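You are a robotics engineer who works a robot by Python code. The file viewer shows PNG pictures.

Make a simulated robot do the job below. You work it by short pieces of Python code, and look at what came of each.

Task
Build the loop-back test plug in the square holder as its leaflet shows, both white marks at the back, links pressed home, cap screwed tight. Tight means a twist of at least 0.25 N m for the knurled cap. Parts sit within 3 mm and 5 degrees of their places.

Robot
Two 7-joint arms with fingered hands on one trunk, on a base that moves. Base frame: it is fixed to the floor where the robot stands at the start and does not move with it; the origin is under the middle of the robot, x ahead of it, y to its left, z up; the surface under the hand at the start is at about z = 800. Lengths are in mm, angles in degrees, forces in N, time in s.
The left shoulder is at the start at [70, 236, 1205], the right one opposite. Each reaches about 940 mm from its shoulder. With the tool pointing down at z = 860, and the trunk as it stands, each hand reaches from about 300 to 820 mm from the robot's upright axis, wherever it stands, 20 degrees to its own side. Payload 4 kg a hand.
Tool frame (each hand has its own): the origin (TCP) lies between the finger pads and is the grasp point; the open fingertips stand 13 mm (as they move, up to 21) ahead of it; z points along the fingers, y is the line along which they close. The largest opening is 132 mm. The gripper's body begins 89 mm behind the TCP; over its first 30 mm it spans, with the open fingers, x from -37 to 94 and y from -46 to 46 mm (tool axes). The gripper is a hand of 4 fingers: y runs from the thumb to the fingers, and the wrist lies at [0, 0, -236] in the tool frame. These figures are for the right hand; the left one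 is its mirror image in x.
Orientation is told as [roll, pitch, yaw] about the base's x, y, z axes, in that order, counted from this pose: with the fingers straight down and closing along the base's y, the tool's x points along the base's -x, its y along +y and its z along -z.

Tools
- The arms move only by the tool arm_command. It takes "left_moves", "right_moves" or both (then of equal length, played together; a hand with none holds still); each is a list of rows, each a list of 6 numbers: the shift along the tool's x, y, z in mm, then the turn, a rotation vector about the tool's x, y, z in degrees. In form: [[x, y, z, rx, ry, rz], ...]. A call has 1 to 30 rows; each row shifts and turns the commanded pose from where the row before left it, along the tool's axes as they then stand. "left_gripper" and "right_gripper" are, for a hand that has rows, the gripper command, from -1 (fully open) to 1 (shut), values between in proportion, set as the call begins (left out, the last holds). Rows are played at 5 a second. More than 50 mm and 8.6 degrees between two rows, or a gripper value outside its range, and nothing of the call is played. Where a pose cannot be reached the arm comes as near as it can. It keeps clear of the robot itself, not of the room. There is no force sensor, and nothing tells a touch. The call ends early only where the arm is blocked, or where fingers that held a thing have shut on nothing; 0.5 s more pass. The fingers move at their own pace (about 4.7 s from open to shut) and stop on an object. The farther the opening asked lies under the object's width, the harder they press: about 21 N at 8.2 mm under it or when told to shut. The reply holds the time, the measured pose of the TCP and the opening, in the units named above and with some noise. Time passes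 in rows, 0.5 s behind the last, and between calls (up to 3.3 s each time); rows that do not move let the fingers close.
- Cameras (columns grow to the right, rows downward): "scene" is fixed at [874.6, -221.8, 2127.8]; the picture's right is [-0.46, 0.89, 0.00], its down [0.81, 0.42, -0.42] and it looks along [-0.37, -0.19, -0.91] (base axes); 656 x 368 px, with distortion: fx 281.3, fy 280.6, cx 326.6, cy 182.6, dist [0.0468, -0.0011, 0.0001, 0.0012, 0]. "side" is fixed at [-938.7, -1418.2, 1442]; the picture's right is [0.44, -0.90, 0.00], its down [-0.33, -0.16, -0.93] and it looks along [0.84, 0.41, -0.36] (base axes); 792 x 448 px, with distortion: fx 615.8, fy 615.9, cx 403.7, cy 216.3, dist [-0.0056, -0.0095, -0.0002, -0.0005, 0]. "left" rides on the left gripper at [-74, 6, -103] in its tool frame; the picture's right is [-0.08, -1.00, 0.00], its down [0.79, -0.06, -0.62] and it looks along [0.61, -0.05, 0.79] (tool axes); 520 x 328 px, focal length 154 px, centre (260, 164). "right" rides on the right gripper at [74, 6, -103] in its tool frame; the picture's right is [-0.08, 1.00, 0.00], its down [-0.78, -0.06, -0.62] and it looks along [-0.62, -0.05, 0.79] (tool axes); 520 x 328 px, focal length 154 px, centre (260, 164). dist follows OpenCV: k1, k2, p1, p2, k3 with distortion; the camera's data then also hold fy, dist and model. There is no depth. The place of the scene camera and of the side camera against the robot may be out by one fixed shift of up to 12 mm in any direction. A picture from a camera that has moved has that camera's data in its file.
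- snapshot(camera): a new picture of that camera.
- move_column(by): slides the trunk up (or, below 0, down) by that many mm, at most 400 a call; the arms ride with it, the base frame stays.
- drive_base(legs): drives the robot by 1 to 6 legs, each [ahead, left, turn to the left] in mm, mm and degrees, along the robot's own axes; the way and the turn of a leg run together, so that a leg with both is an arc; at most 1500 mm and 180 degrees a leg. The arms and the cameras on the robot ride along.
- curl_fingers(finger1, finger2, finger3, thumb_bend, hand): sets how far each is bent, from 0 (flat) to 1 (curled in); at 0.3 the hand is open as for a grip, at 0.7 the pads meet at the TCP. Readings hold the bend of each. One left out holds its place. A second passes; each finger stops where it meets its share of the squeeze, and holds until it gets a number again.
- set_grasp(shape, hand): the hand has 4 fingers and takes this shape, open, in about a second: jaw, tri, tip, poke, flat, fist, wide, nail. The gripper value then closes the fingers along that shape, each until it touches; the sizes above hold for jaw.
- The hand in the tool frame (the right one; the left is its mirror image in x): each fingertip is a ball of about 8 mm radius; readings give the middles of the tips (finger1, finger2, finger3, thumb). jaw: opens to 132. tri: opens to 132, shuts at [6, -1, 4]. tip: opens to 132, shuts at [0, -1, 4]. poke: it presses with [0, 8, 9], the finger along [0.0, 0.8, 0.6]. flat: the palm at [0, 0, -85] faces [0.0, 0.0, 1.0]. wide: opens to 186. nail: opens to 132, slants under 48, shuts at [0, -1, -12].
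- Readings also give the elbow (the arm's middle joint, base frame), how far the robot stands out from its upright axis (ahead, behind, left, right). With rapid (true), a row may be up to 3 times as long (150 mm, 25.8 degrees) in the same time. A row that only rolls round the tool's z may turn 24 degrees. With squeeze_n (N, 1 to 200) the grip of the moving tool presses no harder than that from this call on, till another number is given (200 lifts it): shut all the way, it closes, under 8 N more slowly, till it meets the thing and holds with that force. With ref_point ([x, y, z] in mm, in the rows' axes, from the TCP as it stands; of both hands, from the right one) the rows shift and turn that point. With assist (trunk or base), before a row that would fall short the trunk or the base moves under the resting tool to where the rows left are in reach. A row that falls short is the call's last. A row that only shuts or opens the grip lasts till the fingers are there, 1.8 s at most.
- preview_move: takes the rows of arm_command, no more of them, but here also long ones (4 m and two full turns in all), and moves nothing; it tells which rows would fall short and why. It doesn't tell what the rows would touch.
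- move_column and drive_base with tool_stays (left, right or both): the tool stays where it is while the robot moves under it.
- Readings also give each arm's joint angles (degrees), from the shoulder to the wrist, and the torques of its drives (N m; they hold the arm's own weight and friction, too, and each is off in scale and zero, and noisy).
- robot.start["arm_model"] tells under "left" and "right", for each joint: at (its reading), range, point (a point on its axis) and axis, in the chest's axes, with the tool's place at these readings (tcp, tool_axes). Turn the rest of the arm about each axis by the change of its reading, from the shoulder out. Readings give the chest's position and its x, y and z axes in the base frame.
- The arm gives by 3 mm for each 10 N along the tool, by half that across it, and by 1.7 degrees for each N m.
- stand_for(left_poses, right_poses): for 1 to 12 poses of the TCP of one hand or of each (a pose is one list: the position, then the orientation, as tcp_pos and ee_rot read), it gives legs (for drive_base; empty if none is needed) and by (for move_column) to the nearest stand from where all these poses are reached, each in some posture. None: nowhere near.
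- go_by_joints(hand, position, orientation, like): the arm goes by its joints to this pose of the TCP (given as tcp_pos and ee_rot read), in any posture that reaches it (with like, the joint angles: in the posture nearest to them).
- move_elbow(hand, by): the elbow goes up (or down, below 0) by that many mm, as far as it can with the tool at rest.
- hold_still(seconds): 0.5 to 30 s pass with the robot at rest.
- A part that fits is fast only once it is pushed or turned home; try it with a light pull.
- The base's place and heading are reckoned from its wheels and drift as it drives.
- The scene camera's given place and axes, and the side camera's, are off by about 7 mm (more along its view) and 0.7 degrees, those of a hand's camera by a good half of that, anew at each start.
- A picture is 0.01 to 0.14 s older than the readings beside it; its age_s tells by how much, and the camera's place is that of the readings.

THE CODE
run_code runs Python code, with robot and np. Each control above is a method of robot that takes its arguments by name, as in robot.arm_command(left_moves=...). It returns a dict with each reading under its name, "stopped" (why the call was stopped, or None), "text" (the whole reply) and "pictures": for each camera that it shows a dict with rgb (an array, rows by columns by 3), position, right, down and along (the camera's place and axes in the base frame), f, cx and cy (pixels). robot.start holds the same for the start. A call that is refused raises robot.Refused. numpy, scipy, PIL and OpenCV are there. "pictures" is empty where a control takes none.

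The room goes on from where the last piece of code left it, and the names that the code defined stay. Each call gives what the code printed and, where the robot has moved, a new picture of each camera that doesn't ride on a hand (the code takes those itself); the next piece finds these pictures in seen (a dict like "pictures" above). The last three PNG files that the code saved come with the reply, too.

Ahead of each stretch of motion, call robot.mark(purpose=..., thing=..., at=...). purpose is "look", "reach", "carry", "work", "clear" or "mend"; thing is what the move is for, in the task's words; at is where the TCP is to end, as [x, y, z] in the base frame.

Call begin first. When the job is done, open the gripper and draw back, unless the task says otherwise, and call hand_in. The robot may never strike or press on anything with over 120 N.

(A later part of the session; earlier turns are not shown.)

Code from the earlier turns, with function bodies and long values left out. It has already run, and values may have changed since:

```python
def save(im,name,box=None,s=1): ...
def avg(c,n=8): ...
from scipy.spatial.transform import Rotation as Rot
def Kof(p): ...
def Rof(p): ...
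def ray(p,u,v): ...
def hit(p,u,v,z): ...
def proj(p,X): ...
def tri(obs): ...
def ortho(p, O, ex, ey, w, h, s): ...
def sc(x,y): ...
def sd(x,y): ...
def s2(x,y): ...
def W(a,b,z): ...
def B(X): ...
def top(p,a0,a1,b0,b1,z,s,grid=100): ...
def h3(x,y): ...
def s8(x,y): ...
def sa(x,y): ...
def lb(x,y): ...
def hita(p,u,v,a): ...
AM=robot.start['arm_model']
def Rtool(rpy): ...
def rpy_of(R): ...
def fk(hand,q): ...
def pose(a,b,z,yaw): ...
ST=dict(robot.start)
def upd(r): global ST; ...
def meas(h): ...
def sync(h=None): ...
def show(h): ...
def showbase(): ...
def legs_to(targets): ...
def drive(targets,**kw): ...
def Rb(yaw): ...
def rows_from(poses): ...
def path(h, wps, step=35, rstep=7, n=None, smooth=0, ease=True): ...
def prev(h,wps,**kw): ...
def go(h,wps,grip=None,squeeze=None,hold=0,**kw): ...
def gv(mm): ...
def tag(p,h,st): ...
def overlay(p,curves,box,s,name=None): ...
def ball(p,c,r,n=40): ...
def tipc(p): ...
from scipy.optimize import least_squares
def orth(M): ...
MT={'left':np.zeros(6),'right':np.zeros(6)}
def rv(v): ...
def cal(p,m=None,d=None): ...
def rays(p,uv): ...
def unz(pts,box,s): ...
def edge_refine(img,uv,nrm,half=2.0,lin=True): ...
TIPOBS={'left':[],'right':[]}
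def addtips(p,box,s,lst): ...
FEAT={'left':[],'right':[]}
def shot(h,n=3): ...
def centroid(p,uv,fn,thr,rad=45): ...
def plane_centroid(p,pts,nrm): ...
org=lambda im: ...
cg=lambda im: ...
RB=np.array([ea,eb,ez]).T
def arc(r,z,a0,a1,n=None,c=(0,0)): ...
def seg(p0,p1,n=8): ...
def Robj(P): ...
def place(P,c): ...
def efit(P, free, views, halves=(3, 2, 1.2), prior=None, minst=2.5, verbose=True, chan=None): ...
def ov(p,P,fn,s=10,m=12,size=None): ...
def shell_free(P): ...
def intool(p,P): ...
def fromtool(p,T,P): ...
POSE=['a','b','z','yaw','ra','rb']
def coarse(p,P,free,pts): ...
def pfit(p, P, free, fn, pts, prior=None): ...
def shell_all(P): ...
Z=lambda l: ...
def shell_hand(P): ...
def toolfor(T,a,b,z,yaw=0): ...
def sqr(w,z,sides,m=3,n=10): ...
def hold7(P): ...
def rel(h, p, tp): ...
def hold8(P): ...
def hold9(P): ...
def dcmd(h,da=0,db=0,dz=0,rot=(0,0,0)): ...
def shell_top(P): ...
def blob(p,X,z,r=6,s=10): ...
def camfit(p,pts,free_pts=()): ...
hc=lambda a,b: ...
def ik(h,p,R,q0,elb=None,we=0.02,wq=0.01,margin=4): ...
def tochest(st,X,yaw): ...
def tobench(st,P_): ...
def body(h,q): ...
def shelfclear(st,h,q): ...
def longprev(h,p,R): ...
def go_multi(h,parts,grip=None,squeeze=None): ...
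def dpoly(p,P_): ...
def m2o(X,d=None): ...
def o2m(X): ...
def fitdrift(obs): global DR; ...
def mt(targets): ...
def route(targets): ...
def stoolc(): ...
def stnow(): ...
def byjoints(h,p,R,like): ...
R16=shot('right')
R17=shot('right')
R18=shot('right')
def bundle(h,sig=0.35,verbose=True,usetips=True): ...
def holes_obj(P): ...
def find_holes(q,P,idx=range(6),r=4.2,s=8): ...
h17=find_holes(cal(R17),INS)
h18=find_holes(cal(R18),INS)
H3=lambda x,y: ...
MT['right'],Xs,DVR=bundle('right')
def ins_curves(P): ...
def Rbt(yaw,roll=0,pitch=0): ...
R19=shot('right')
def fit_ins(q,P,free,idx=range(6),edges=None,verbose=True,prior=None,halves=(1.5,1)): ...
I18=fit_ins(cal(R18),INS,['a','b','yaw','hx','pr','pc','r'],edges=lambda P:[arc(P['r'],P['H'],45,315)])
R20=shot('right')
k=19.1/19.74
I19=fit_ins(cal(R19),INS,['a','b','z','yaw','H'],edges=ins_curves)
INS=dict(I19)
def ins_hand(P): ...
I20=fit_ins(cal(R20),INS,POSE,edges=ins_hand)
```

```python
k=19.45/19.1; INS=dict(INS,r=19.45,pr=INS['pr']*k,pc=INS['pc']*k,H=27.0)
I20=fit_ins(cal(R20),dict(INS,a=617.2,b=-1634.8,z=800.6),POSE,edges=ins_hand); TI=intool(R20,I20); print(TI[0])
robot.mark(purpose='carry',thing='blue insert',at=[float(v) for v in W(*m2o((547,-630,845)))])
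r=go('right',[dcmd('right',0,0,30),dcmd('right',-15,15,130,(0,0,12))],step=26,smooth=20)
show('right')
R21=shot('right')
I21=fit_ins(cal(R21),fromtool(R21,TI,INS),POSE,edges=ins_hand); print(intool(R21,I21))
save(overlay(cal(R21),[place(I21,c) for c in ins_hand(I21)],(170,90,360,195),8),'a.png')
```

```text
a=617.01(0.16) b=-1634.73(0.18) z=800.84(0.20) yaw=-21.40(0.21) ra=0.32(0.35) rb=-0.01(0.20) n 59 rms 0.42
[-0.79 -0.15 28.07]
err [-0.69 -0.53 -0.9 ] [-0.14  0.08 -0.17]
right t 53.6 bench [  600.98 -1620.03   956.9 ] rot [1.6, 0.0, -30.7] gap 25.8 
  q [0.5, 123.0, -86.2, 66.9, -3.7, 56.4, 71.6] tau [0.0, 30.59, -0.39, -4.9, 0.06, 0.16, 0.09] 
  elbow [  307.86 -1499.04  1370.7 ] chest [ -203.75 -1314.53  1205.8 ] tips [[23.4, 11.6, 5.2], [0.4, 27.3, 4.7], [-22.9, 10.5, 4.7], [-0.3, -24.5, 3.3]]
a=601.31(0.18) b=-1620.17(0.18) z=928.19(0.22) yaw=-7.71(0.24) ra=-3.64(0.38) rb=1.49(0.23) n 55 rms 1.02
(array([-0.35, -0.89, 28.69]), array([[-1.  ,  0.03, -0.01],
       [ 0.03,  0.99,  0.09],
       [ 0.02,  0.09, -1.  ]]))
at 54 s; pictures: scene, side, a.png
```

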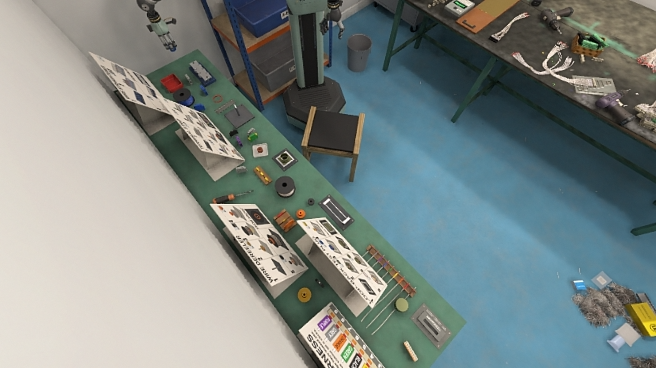

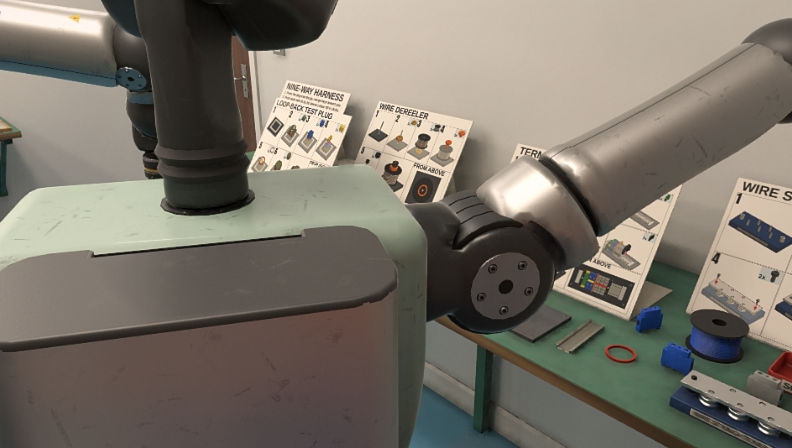

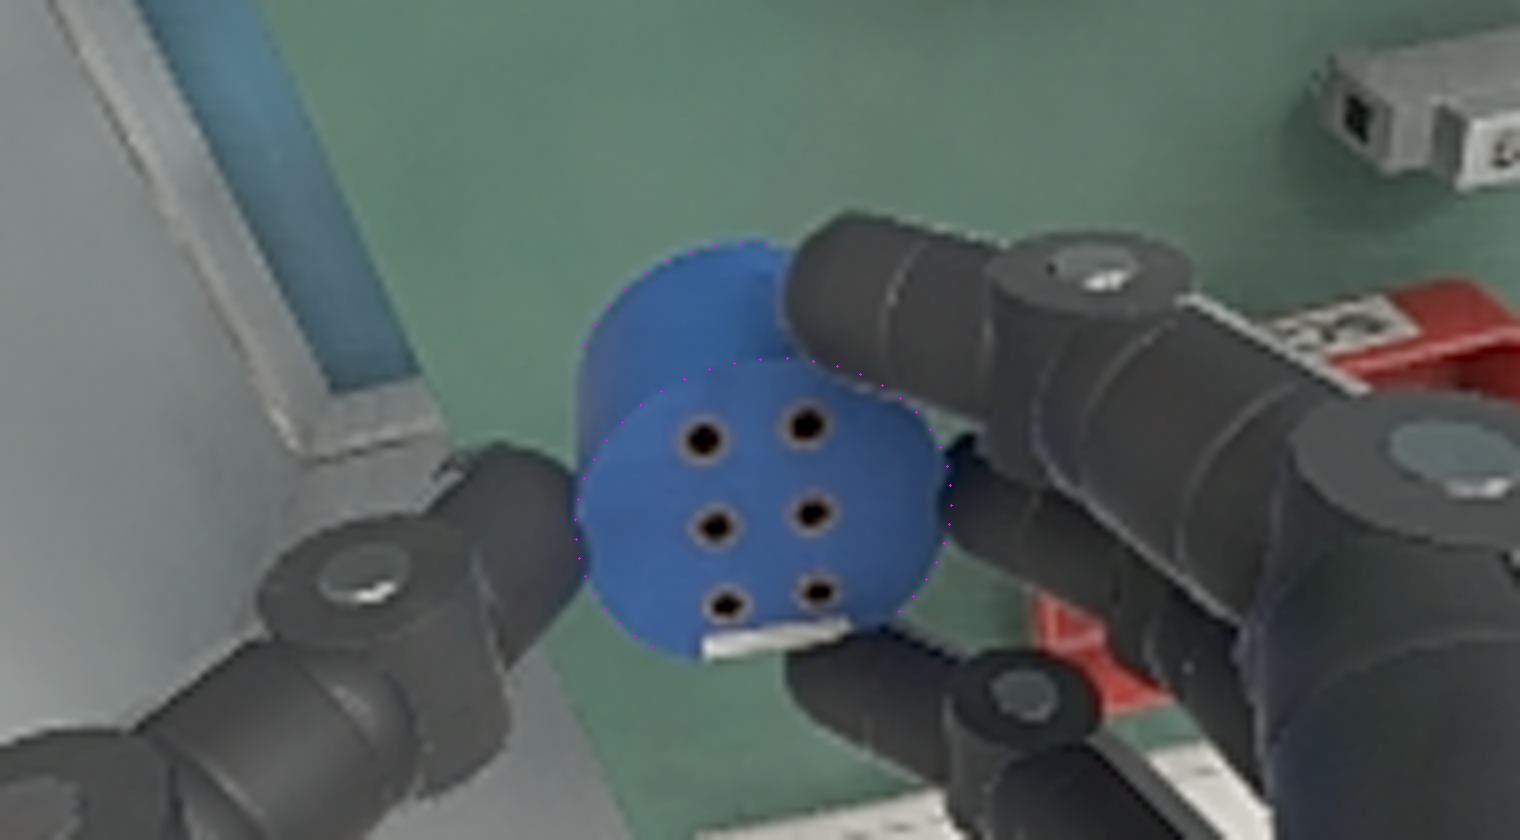

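```python
TI=intool(R21,I21)
r=go('right',[(W(*m2o((520,-1330,1000))),Rbt(35,1.5))],step=38)
show('right'); print(shelfclear(stnow(),'right',ST['right_joint angles']))
R22=shot('right')
def ins_hand(P): return [arc(P['r'],P['H'],45,120),arc(P['r'],P['H'],180,315),arc(P['r'],0,178,245)]
I21=fit_ins(cal(R21),I21,POSE,edges=ins_hand); print(intool(R21,I21)[0])
I22=fit_ins(cal(R22),fromtool(R22,TI,INS),POSE,edges=ins_hand); TI=intool(R22,I22); print(TI)
def bestik(h,p,R,q0):
    rng=np.array(AM[h]['range'],float)
    def res(q):
        t,Rm,pts=fk(h,q); m=np.minimum(q-rng[:,0],rng[:,1]-q)
        return np.r_[t-p,Rot.from_matrix(orth(Rm)@R.T).as_rotvec(degrees=True)*5,0.05*np.clip(30-m,0,None)]
    s=least_squares(res,q0,bounds=(rng[:,0],rng[:,1])); q=s.x
    return np.round(q).astype(int).tolist(),round(float(np.linalg.norm(s.fun[:6])),1),round(float(np.minimum(q-rng[:,0],rng[:,1]-q).min()))
for st in [(130,-130,0),(180,-130,0),(180,-130,10),(230,-150,0),(200,-170,-10)]:
  for zt in (1205,1130,1075):
    print(st,zt,[bestik('right',*tochest(st+(zt,),X,0),[-10,120,0,100,-50,35,40]) for X in [(547,-630,840),(700,-630,825)]])
```

```text
err [-1.04  0.89  0.1 ] [ 0.02  0.32 -0.  ]
right t 55.8 bench [  510.92 -1343.54  1000.1 ] rot [1.6, 0.3, 14.0] gap 24.7 
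  q [-8.8, 146.7, -52.3, 104.6, -15.0, 43.1, 49.3] tau [6.11, 20.01, 0.75, -4.19, 0.25, 0.13, 0.14] 
  elbow [  252.98 -1400.46  1473.9 ] chest [ -203.17 -1313.24  1205.3 ] tips [[23.2, 11.0, 5.9], [0.4, 27.3, 4.7], [-23.2, 8.9, 3.1], [-0.3, -24.5, 3.3]]
184.89471839891746
a=601.21(0.20) b=-1620.07(0.19) z=928.41(0.23) yaw=-7.68(0.23) ra=-3.57(0.40) rb=1.34(0.25) n 46 rms 0.79
[-0.23 -0.79 28.48]
a=511.77(0.26) b=-1342.72(0.14) z=971.24(0.25) yaw=36.97(0.23) ra=-2.09(0.28) rb=-2.79(0.40) n 45 rms 0.84
(array([-1.33, -0.62, 28.85]), array([[-1.  ,  0.03,  0.02],
       [ 0.04,  1.  ,  0.09],
       [-0.02,  0.09, -1.  ]]))
(130, -130, 0) 1205 [([-36, 117, 5, 107, -52, 12, 31], 0.0, 30), ([-65, 138, 20, 74, -42, 31, 34], 0.0, 1)]
(130, -130, 0) 1130 [([-22, 121, -1, 109, -57, 19, 31], 0.0, 26), ([-56, 136, 23, 76, -54, 32, 28], 0.0, 10)]
(130, -130, 0) 1075 [([-15, 125, -2, 110, -60, 25, 31], 0.0, 22), ([-50, 137, 21, 76, -58, 37, 26], 0.0, 10)]
(180, -130, 0) 1205 [([-20, 112, -9, 115, -54, 7, 29], 0.0, 29), ([-58, 131, 18, 86, -44, 23, 33], 0.0, 8)]
(180, -130, 0) 1130 [([-8, 120, -14, 118, -56, 16, 31], 0.0, 26), ([-48, 129, 20, 88, -56, 26, 29], 0.0, 18)]
(180, -130, 0) 1075 [([-1, 124, -14, 118, -60, 23, 31], 0.0, 23), ([-41, 131, 18, 89, -60, 31, 28], 0.0, 16)]
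(180, -130, 10) 1205 [([23, 113, -55, 118, -54, 5, 25], 0.0, 26), ([-40, 118, 0, 92, -46, 19, 30], 0.0, 26)]
(180, -130, 10) 1130 [([22, 122, -47, 122, -57, 15, 27], 0.0, 22), ([-26, 119, -4, 95, -55, 23, 28], 0.0, 28)]
(180, -130, 10) 1075 [([24, 128, -42, 122, -61, 22, 27], 0.0, 19), ([-19, 124, -7, 96, -58, 29, 28], 0.0, 23)]
(230, -150, 0) 1205 [([-3, 111, -26, 125, -55, 2, 31], 0.0, 19), ([-51, 125, 15, 99, -47, 16, 35], 0.0, 15)]
(230, -150, 0) 1130 [([6, 120, -27, 128, -57, 12, 33], 0.0, 16), ([-39, 123, 15, 101, -57, 20, 33], 0.0, 24)]
(230, -150, 0) 1075 [([12, 125, -24, 129, -61, 21, 33], 0.0, 15), ([-30, 127, 12, 102, -60, 26, 33], 0.0, 20)]
(200, -170, -10) 1205 [([-46, 123, 19, 117, -52, 6, 38], 0.0, 20), ([-66, 143, 31, 86, -47, 22, 38], 0.0, 0)]
(200, -170, -10) 1130 [([-33, 123, 18, 120, -59, 14, 39], 0.0, 24), ([-57, 141, 33, 89, -55, 26, 35], 0.0, 6)]
(200, -170, -10) 1075 [([-23, 127, 15, 121, -62, 22, 39], 0.0, 20), ([-51, 142, 32, 90, -59, 31, 34], 0.0, 5)]
at 56 s; pictures: scene, side
```

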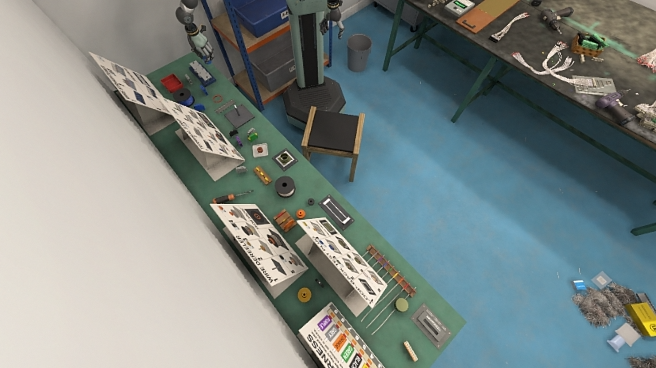

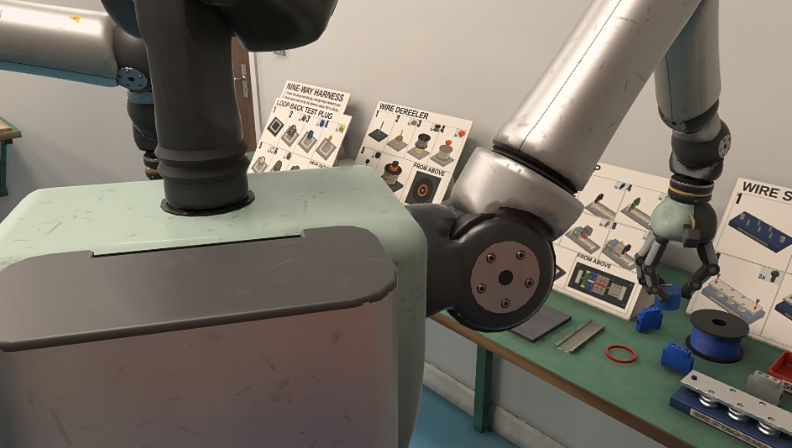

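```python
r=upd(robot.hold_still(seconds=2)); show('right')
R23=shot('right')
I23=fit_ins(cal(R23),fromtool(R23,TI,INS),POSE,edges=ins_hand); print(intool(R23,I23))
print(find_holes(cal(R23),I23)-find_holes(cal(R22),I22))
save(np.hstack([overlay(p,[],(215,105,315,190),7) for p in (R22,R23)]),'a.png')
D23=avg('side',3); overlay(D23,[],(630,255,730,330),12,'b.png');
```

```text
right t 57.8 bench [  510.79 -1343.48  1000.3 ] rot [1.6, 0.3, 13.9] gap 24.1 
  q [-8.7, 146.7, -52.4, 104.6, -15.0, 43.1, 49.4] tau [5.74, 20.59, 0.39, -4.26, 0.12, 0.07, 0.07] 
  elbow [  252.98 -1400.46  1473.9 ] chest [ -203.37 -1312.99  1205.3 ] tips [[22.6, 11.2, 5.4], [0.4, 27.3, 4.7], [-22.3, 9.5, 4.7], [-0.3, -24.5, 3.3]]
a=511.24(0.25) b=-1343.14(0.15) z=971.28(0.24) yaw=37.18(0.22) ra=-3.23(0.30) rb=-1.62(0.39) n 45 rms 0.90
(array([-0.73, -0.79, 29.01]), array([[-1.  ,  0.04, -0.  ],
       [ 0.04,  1.  ,  0.09],
       [ 0.01,  0.09, -1.  ]]))
[[-0.16  0.28]
 [-0.07  0.31]
 [-0.03  0.04]
 [-0.03  0.11]
 [-0.04 -0.23]
 [-0.   -0.14]]
at 58 s; pictures: scene, side, a.png, b.png
```

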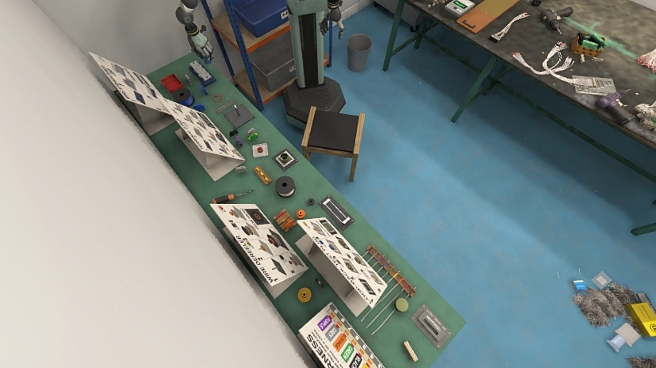

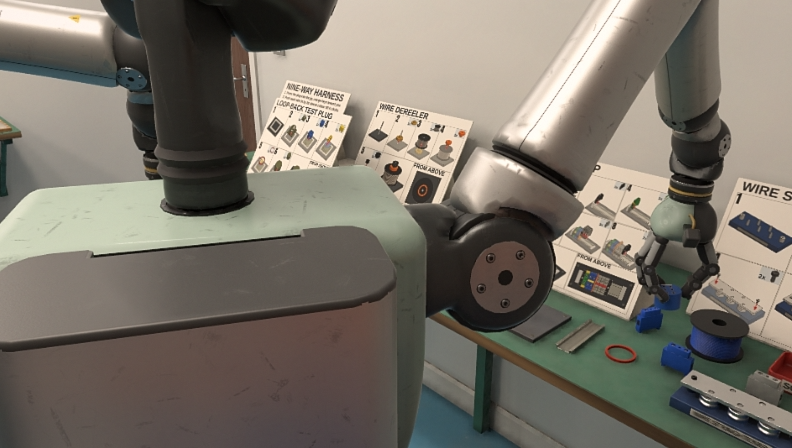

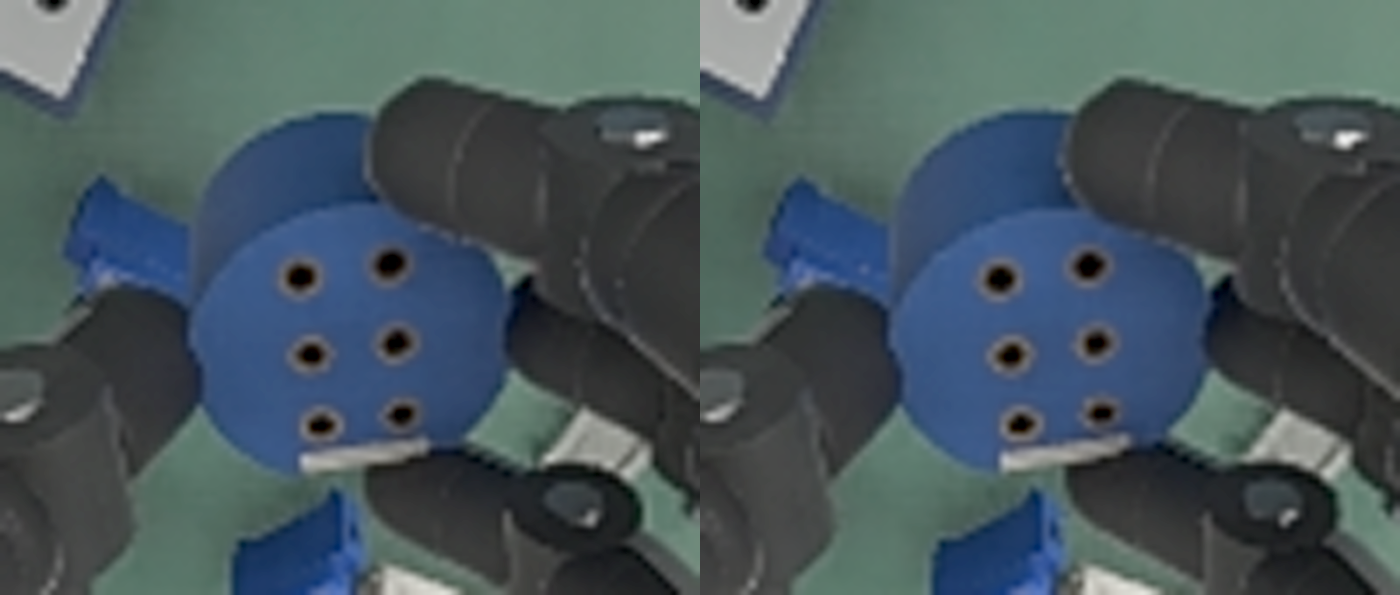

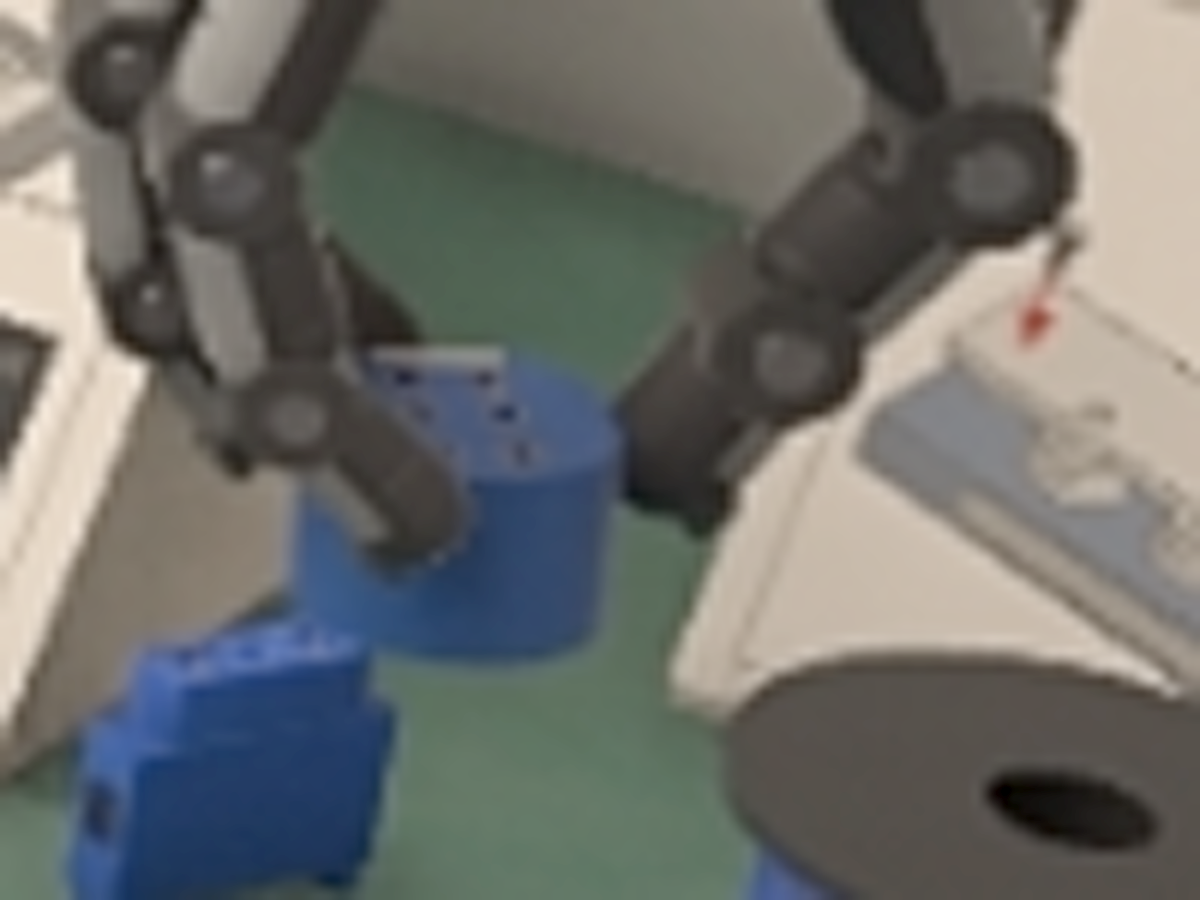

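```python
tg=[(-290,-1230,62),(-545,-970,60),(-610,-680,55)]
route(tg+[(-430,-370,35),(-50,-120,15),(180,-130,10)])
print([find_holes(cal(p),I).mean(0) for p,I in ((R21,I21),(R22,I22),(R23,I23))])
robot.mark(purpose='carry',thing='blue insert',at=[float(v) for v in W(*m2o((547,-630,845)))])
r=drive(mt(tg)); show('right')
R24=shot('right'); L24=shot('left')
I24=fit_ins(cal(R24),fromtool(R24,TI,INS),POSE,edges=ins_hand); print(intool(R24,I24),find_holes(cal(R24),I24).mean(0))
overlay(cal(R24),stoolc(),(0,0,520,328),3,'r.png');overlay(cal(L24),stoolc(),(0,0,520,328),3,'l.png');
```

```text
[  7. 110.  -0.] end [ -290. -1230.] 62 min stool,shelf,rear,armshelf,-max a low,leg,bucket [  33.   52.  390.  185. -572.  723.  278.]
[104. 349.  -2.] end [-545. -970.] 60 min stool,shelf,rear,armshelf,-max a low,leg,bucket [  68.  114.  135.  235. -473.  755.  206.]
[210. 211.  -5.] end [-610. -680.] 55 min stool,shelf,rear,armshelf,-max a low,leg,bucket [  77.  375.   70.  479. -218.  841.  214.]
[348.  92. -20.] end [-430. -370.] 35 min stool,shelf,rear,armshelf,-max a low,leg,bucket [  77.  666.   73.  729. -235.  684.  433.]
[452.  66. -20.] end [ -50. -120.] 15 min stool,shelf,rear,armshelf,-max a low,leg,bucket [ 104.  976.  258.  814. -453.  441.  791.]
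[222. -60.  -5.] end [ 180. -130.] 10 min stool,shelf,rear,armshelf,-max a low,leg,bucket [  95. 1208.  636.  899. -633.  271. 1191.]
[array([265.09, 154.23]), array([265.07, 154.07]), array([265.01, 154.14])]
base [-640.06 -694.4 ] heading(bench) 55.1 stands out [435.0, 288.0, 412.0, 719.0] trunk [-685.0, 255.0]
right t 63.2 bench [  67.77 -823.94 1001.5 ] rot [1.6, 0.3, 5.8] gap 25.0 
  q [-8.7, 146.7, -52.4, 104.6, -15.0, 43.1, 49.3] tau [6.33, 19.89, 0.5, -4.26, 0.21, 0.12, 0.03] 
  elbow [-200.06 -842.24 1477.5 ] chest [-634.56 -692.82 1204.8 ] tips [[22.6, 11.2, 5.4], [-0.2, 25.6, 4.7], [-22.7, 9.7, 4.5], [-0.3, -24.5, 3.3]]
a=68.62(0.24) b=-823.39(0.13) z=972.72(0.23) yaw=29.27(0.22) ra=-2.52(0.29) rb=-1.82(0.36) n 44 rms 0.55
(array([-1.15, -0.71, 28.77]), array([[-1.  ,  0.04,  0.01],
       [ 0.04,  1.  ,  0.08],
       [-0.01,  0.08, -1.  ]])) [264.83 154.26]
at 63 s; pictures: scene, side, r.png, l.png
```

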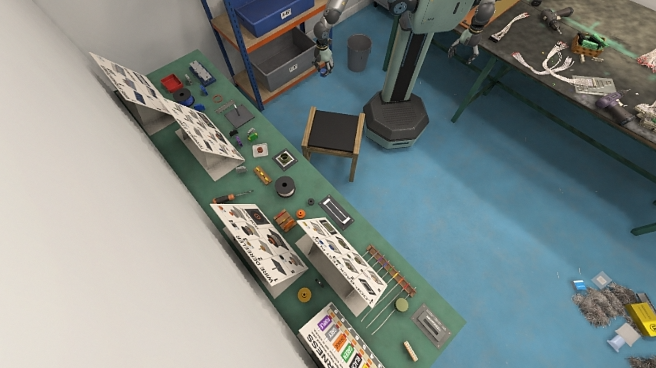

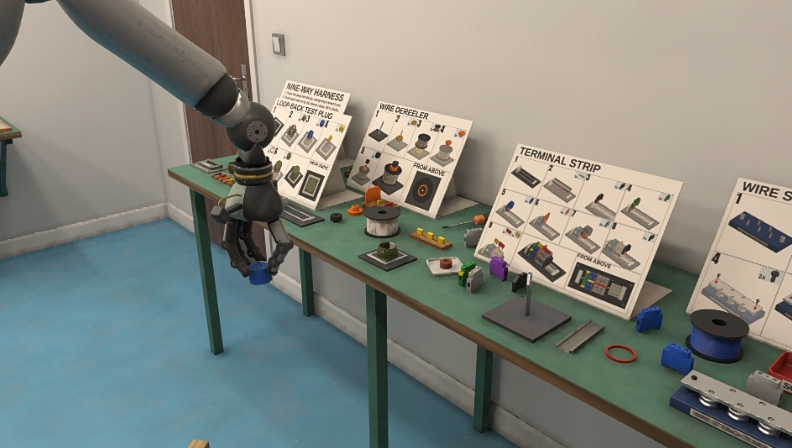

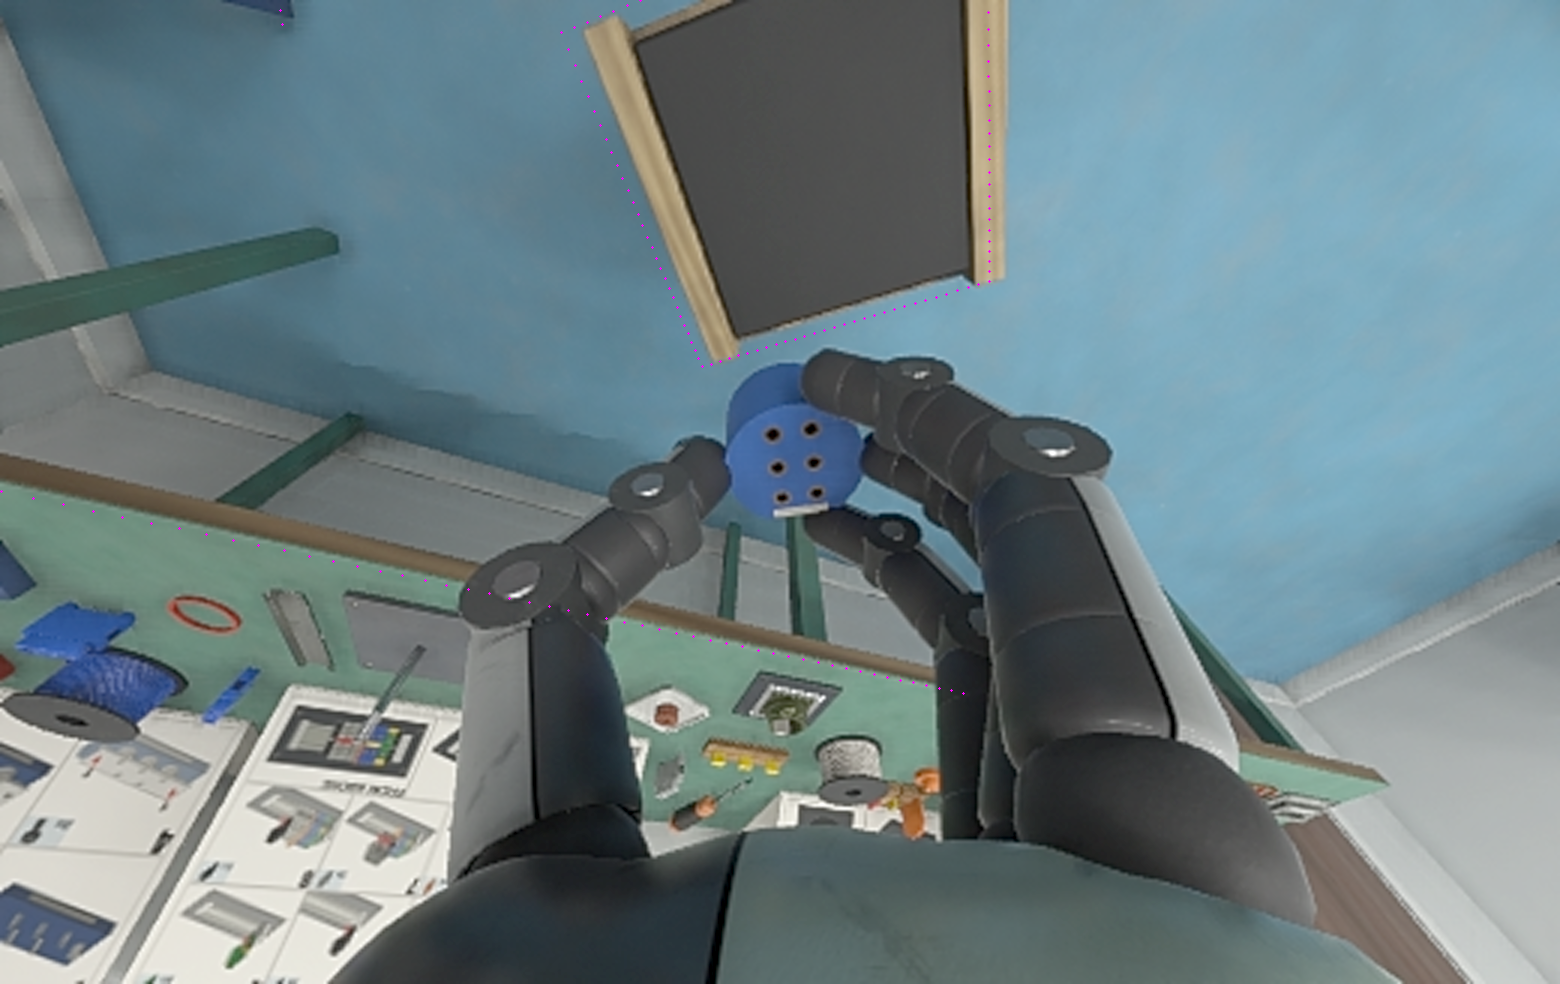

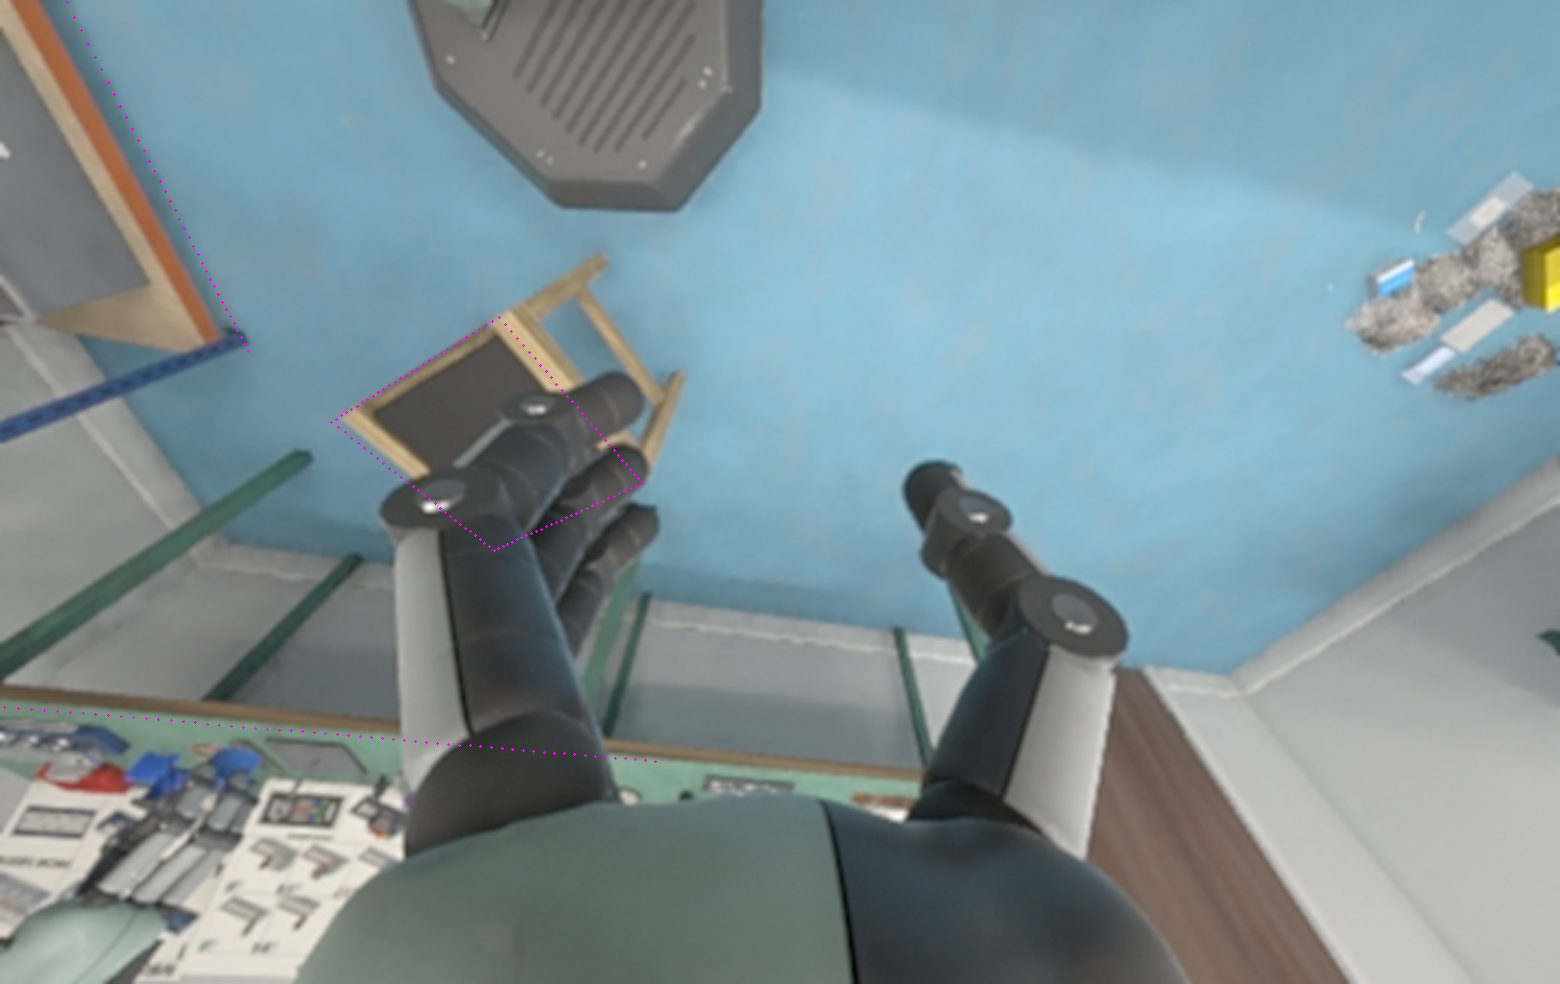

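```python
fitdrift([(R24,(302,-826,460),(716,360)),(R24,(53,-505,460),(1005,277)),(R24,(18,-1049,460),(585,30)),(L24,(18,-1049,460),(343,418)),(L24,(-230,-722,460),(513,310)),(R24,(586,-1237,802),(205,615)),(R24,(498,-680,806),(762,673)),(L24,(158,-1633,0),(243,336))])
tg=[(-430,-370,35),(-60,-125,15),(165,-125,10)]
route(tg)
robot.mark(purpose='carry',thing='blue insert',at=[float(v) for v in W(*m2o((547,-630,845)))])
r=drive(mt(tg)); show('right')
R25=shot('right'); L25=shot('left')
I25=fit_ins(cal(R25),fromtool(R25,TI,INS),POSE,edges=ins_hand); TI=intool(R25,I25); print(TI,find_holes(cal(R25),I25).mean(0))
overlay(cal(R25),stoolc(),(0,0,520,328),3,'r.png');overlay(cal(L25),stoolc(),(0,0,520,328),3,'l.png')
save(top(cal(R25),440,760,-800,-480,806,4,20),'a.png')
```

```text
drift [-28.79   0.83   0.8 ] res [ 0.2  1.3  0.6  0.6 -0.4 -1.  -0.7 -0.1 -0.3  0.7 -0.6 -0.7  0.4 -0.   2.1  1.2]
robot in map [-609.73 -682.57] [-604.2  -681.07] 54.303221623467806
[349.  97. -19.] end [-430. -370.] 35 min stool,shelf,rear,armshelf,-max a low,leg,bucket [  76.  664.   73.  722. -235.  684.  431.]
[441.  66. -20.] end [ -60. -125.] 15 min stool,shelf,rear,armshelf,-max a low,leg,bucket [ 104.  976.  258.  814. -443.  445.  791.]
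[220. -49.  -5.] end [ 165. -125.] 10 min stool,shelf,rear,armshelf,-max a low,leg,bucket [  94. 1213.  626.  892. -618.  284. 1182.]
base [ 143.41 -104.87] heading(bench) 10.8 stands out [435.0, 288.0, 412.0, 719.0] trunk [-685.0, 255.0]
right t 70.3 bench [ 561.7 -689.5 1000.9] rot [1.6, 0.3, -38.2] gap 24.6 
  q [-8.7, 146.7, -52.4, 104.6, -15.0, 43.1, 49.3] tau [6.26, 21.06, 0.31, -3.94, 0.15, 0.0, -0.01] 
  elbow [ 356.33 -519.19 1475.1 ] chest [ 146.33 -105.79 1205.3 ] tips [[22.6, 11.2, 5.4], [-0.2, 25.6, 4.7], [-22.7, 9.7, 4.5], [-0.3, -24.5, 3.3]]
a=562.75(0.19) b=-689.73(0.23) z=971.88(0.26) yaw=-14.94(0.23) ra=-3.22(0.47) rb=0.57(0.25) n 42 rms 0.93
(array([-1.19, -0.73, 29.01]), array([[-1.  ,  0.04,  0.01],
       [ 0.04,  1.  ,  0.08],
       [-0.01,  0.08, -1.  ]])) [264.91 154.22]
at 70 s; pictures: scene, side, r.png, l.png, a.png
```

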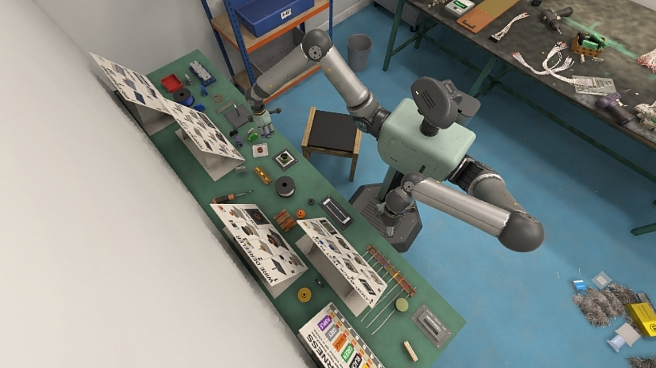

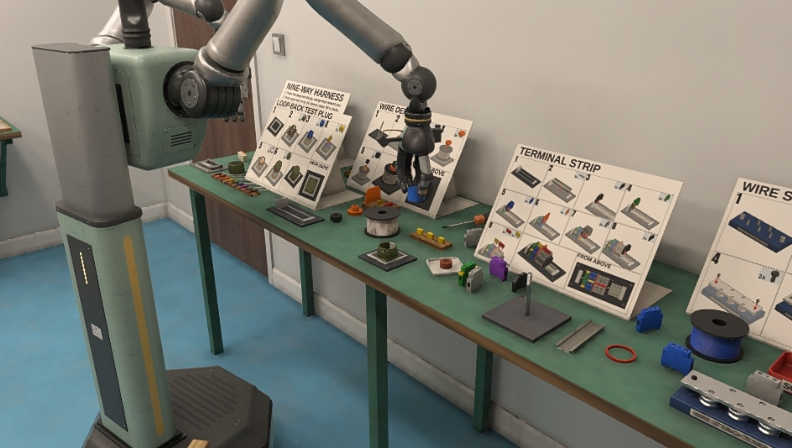

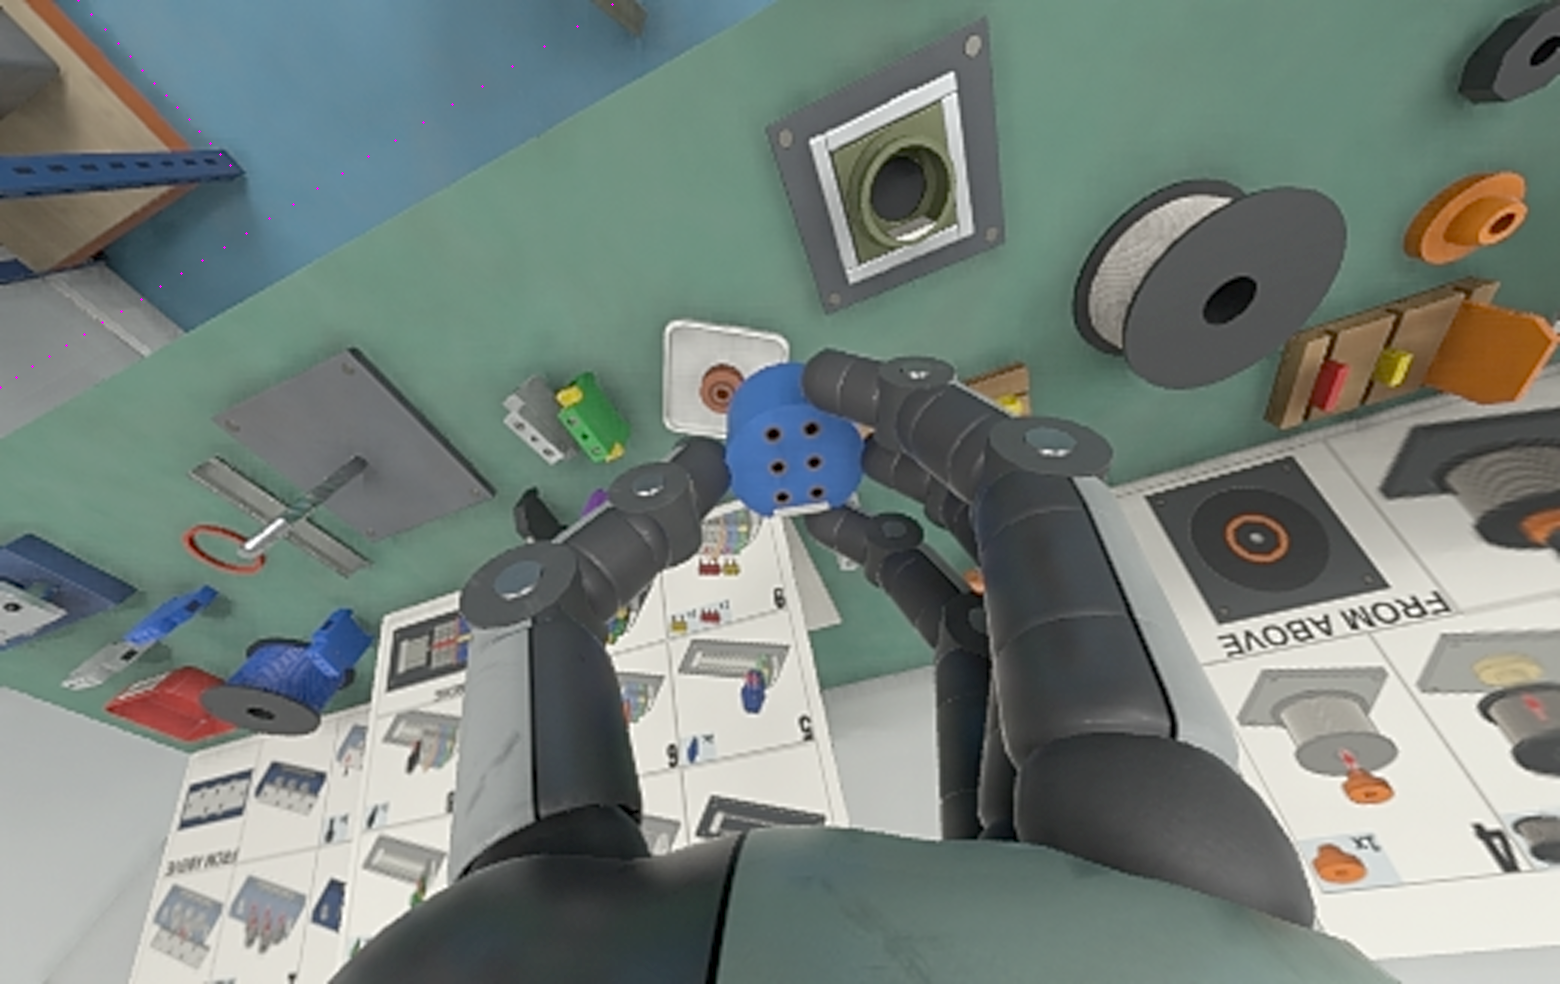

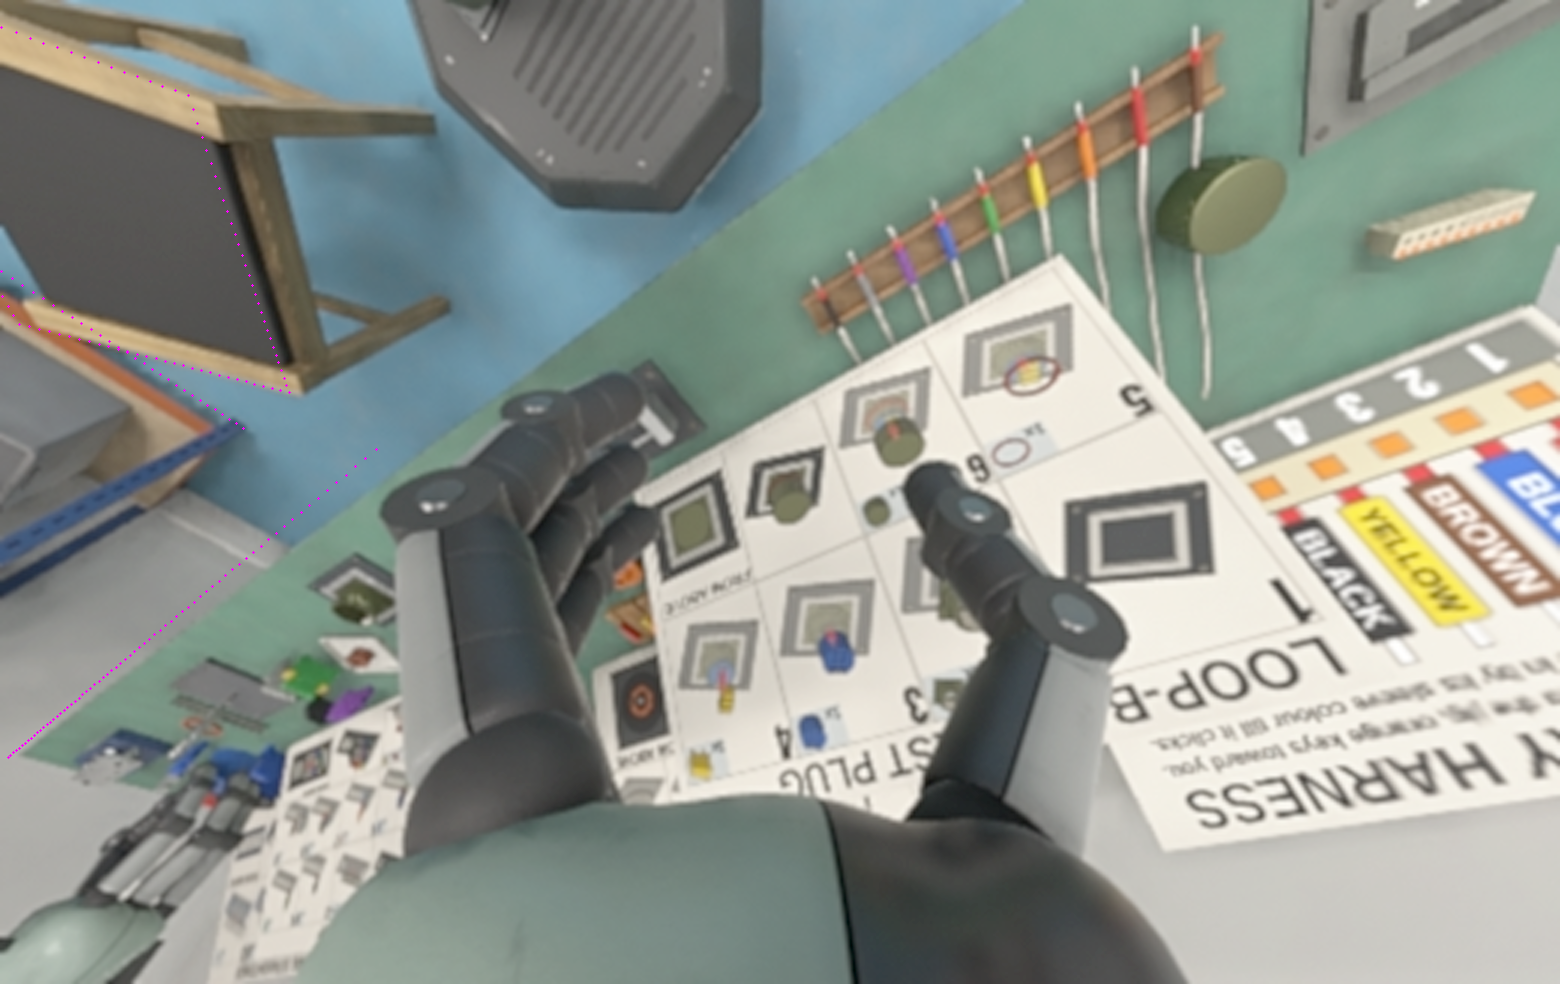

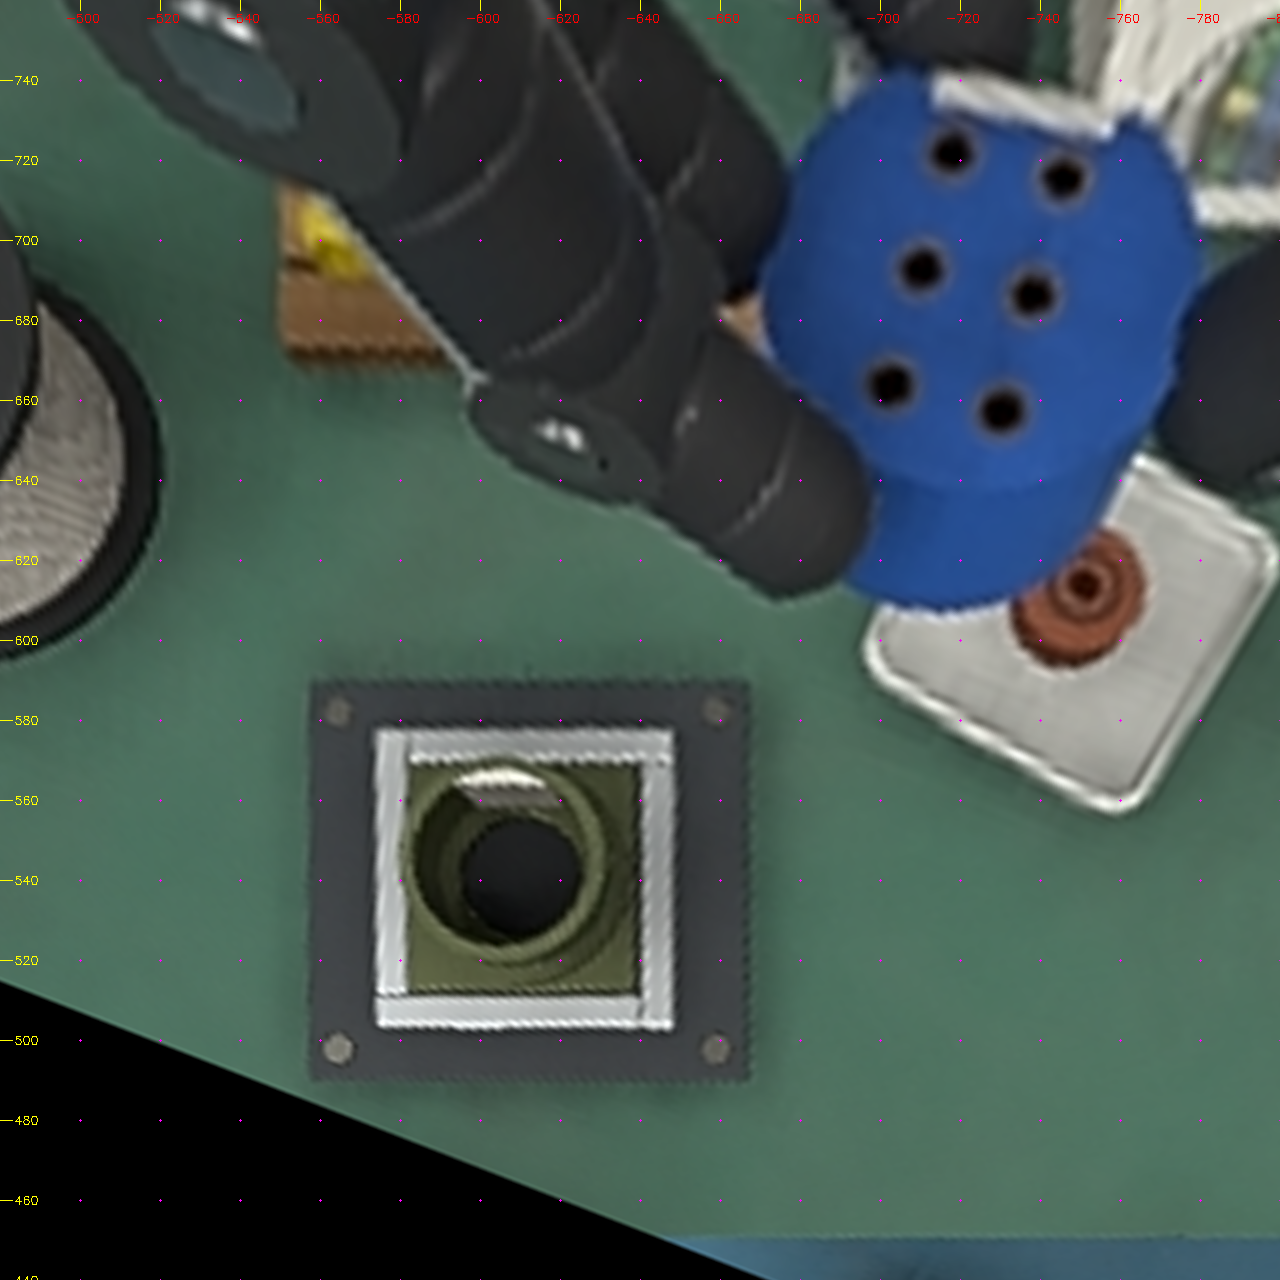

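```python
DR=np.array([-5.5,15.0,0.8]); print(m2o((547.4,-630,806)))
robot.mark(purpose='carry',thing='blue insert',at=[float(v) for v in W(540.3,-611.3,848)])
r=go('right',[toolfor(TI,540.3,-611.3,926,0)],step=28)
show('right')
R26=shot('right')
I26=fit_ins(cal(R26),fromtool(R26,TI,INS),POSE,edges=ins_hand); TI=intool(R26,I26)
save(R26['rgb'],'r.png',s=3)
save(top(cal(R26),480,610,-680,-550,806,9,10),'a.png')
```

```text
[ 539.5  -611.56  806.  ]
err [ 2.14 -1.03 -2.08] [ 0.12 -0.1  -0.04]
right t 71.5 bench [ 541.51 -614.02  952.9 ] rot [5.0, 0.6, -23.3] gap 24.6 
  q [3.3, 137.6, -45.4, 116.4, -33.0, 32.1, 33.2] tau [4.73, 20.64, 3.19, -2.77, 0.07, 0.18, 0.1] 
  elbow [ 312.32 -567.79 1448.6 ] chest [ 146.11 -105.76 1205.1 ] tips [[22.6, 11.2, 5.4], [-0.2, 25.6, 4.7], [-22.7, 9.7, 4.5], [-0.3, -24.5, 3.3]]
a=542.20(0.23) b=-612.27(0.19) z=924.40(0.25) yaw=-0.03(0.22) ra=0.13(0.42) rb=-0.17(0.29) n 43 rms 0.92
at 71 s; pictures: scene, side, r.png, a.png
```

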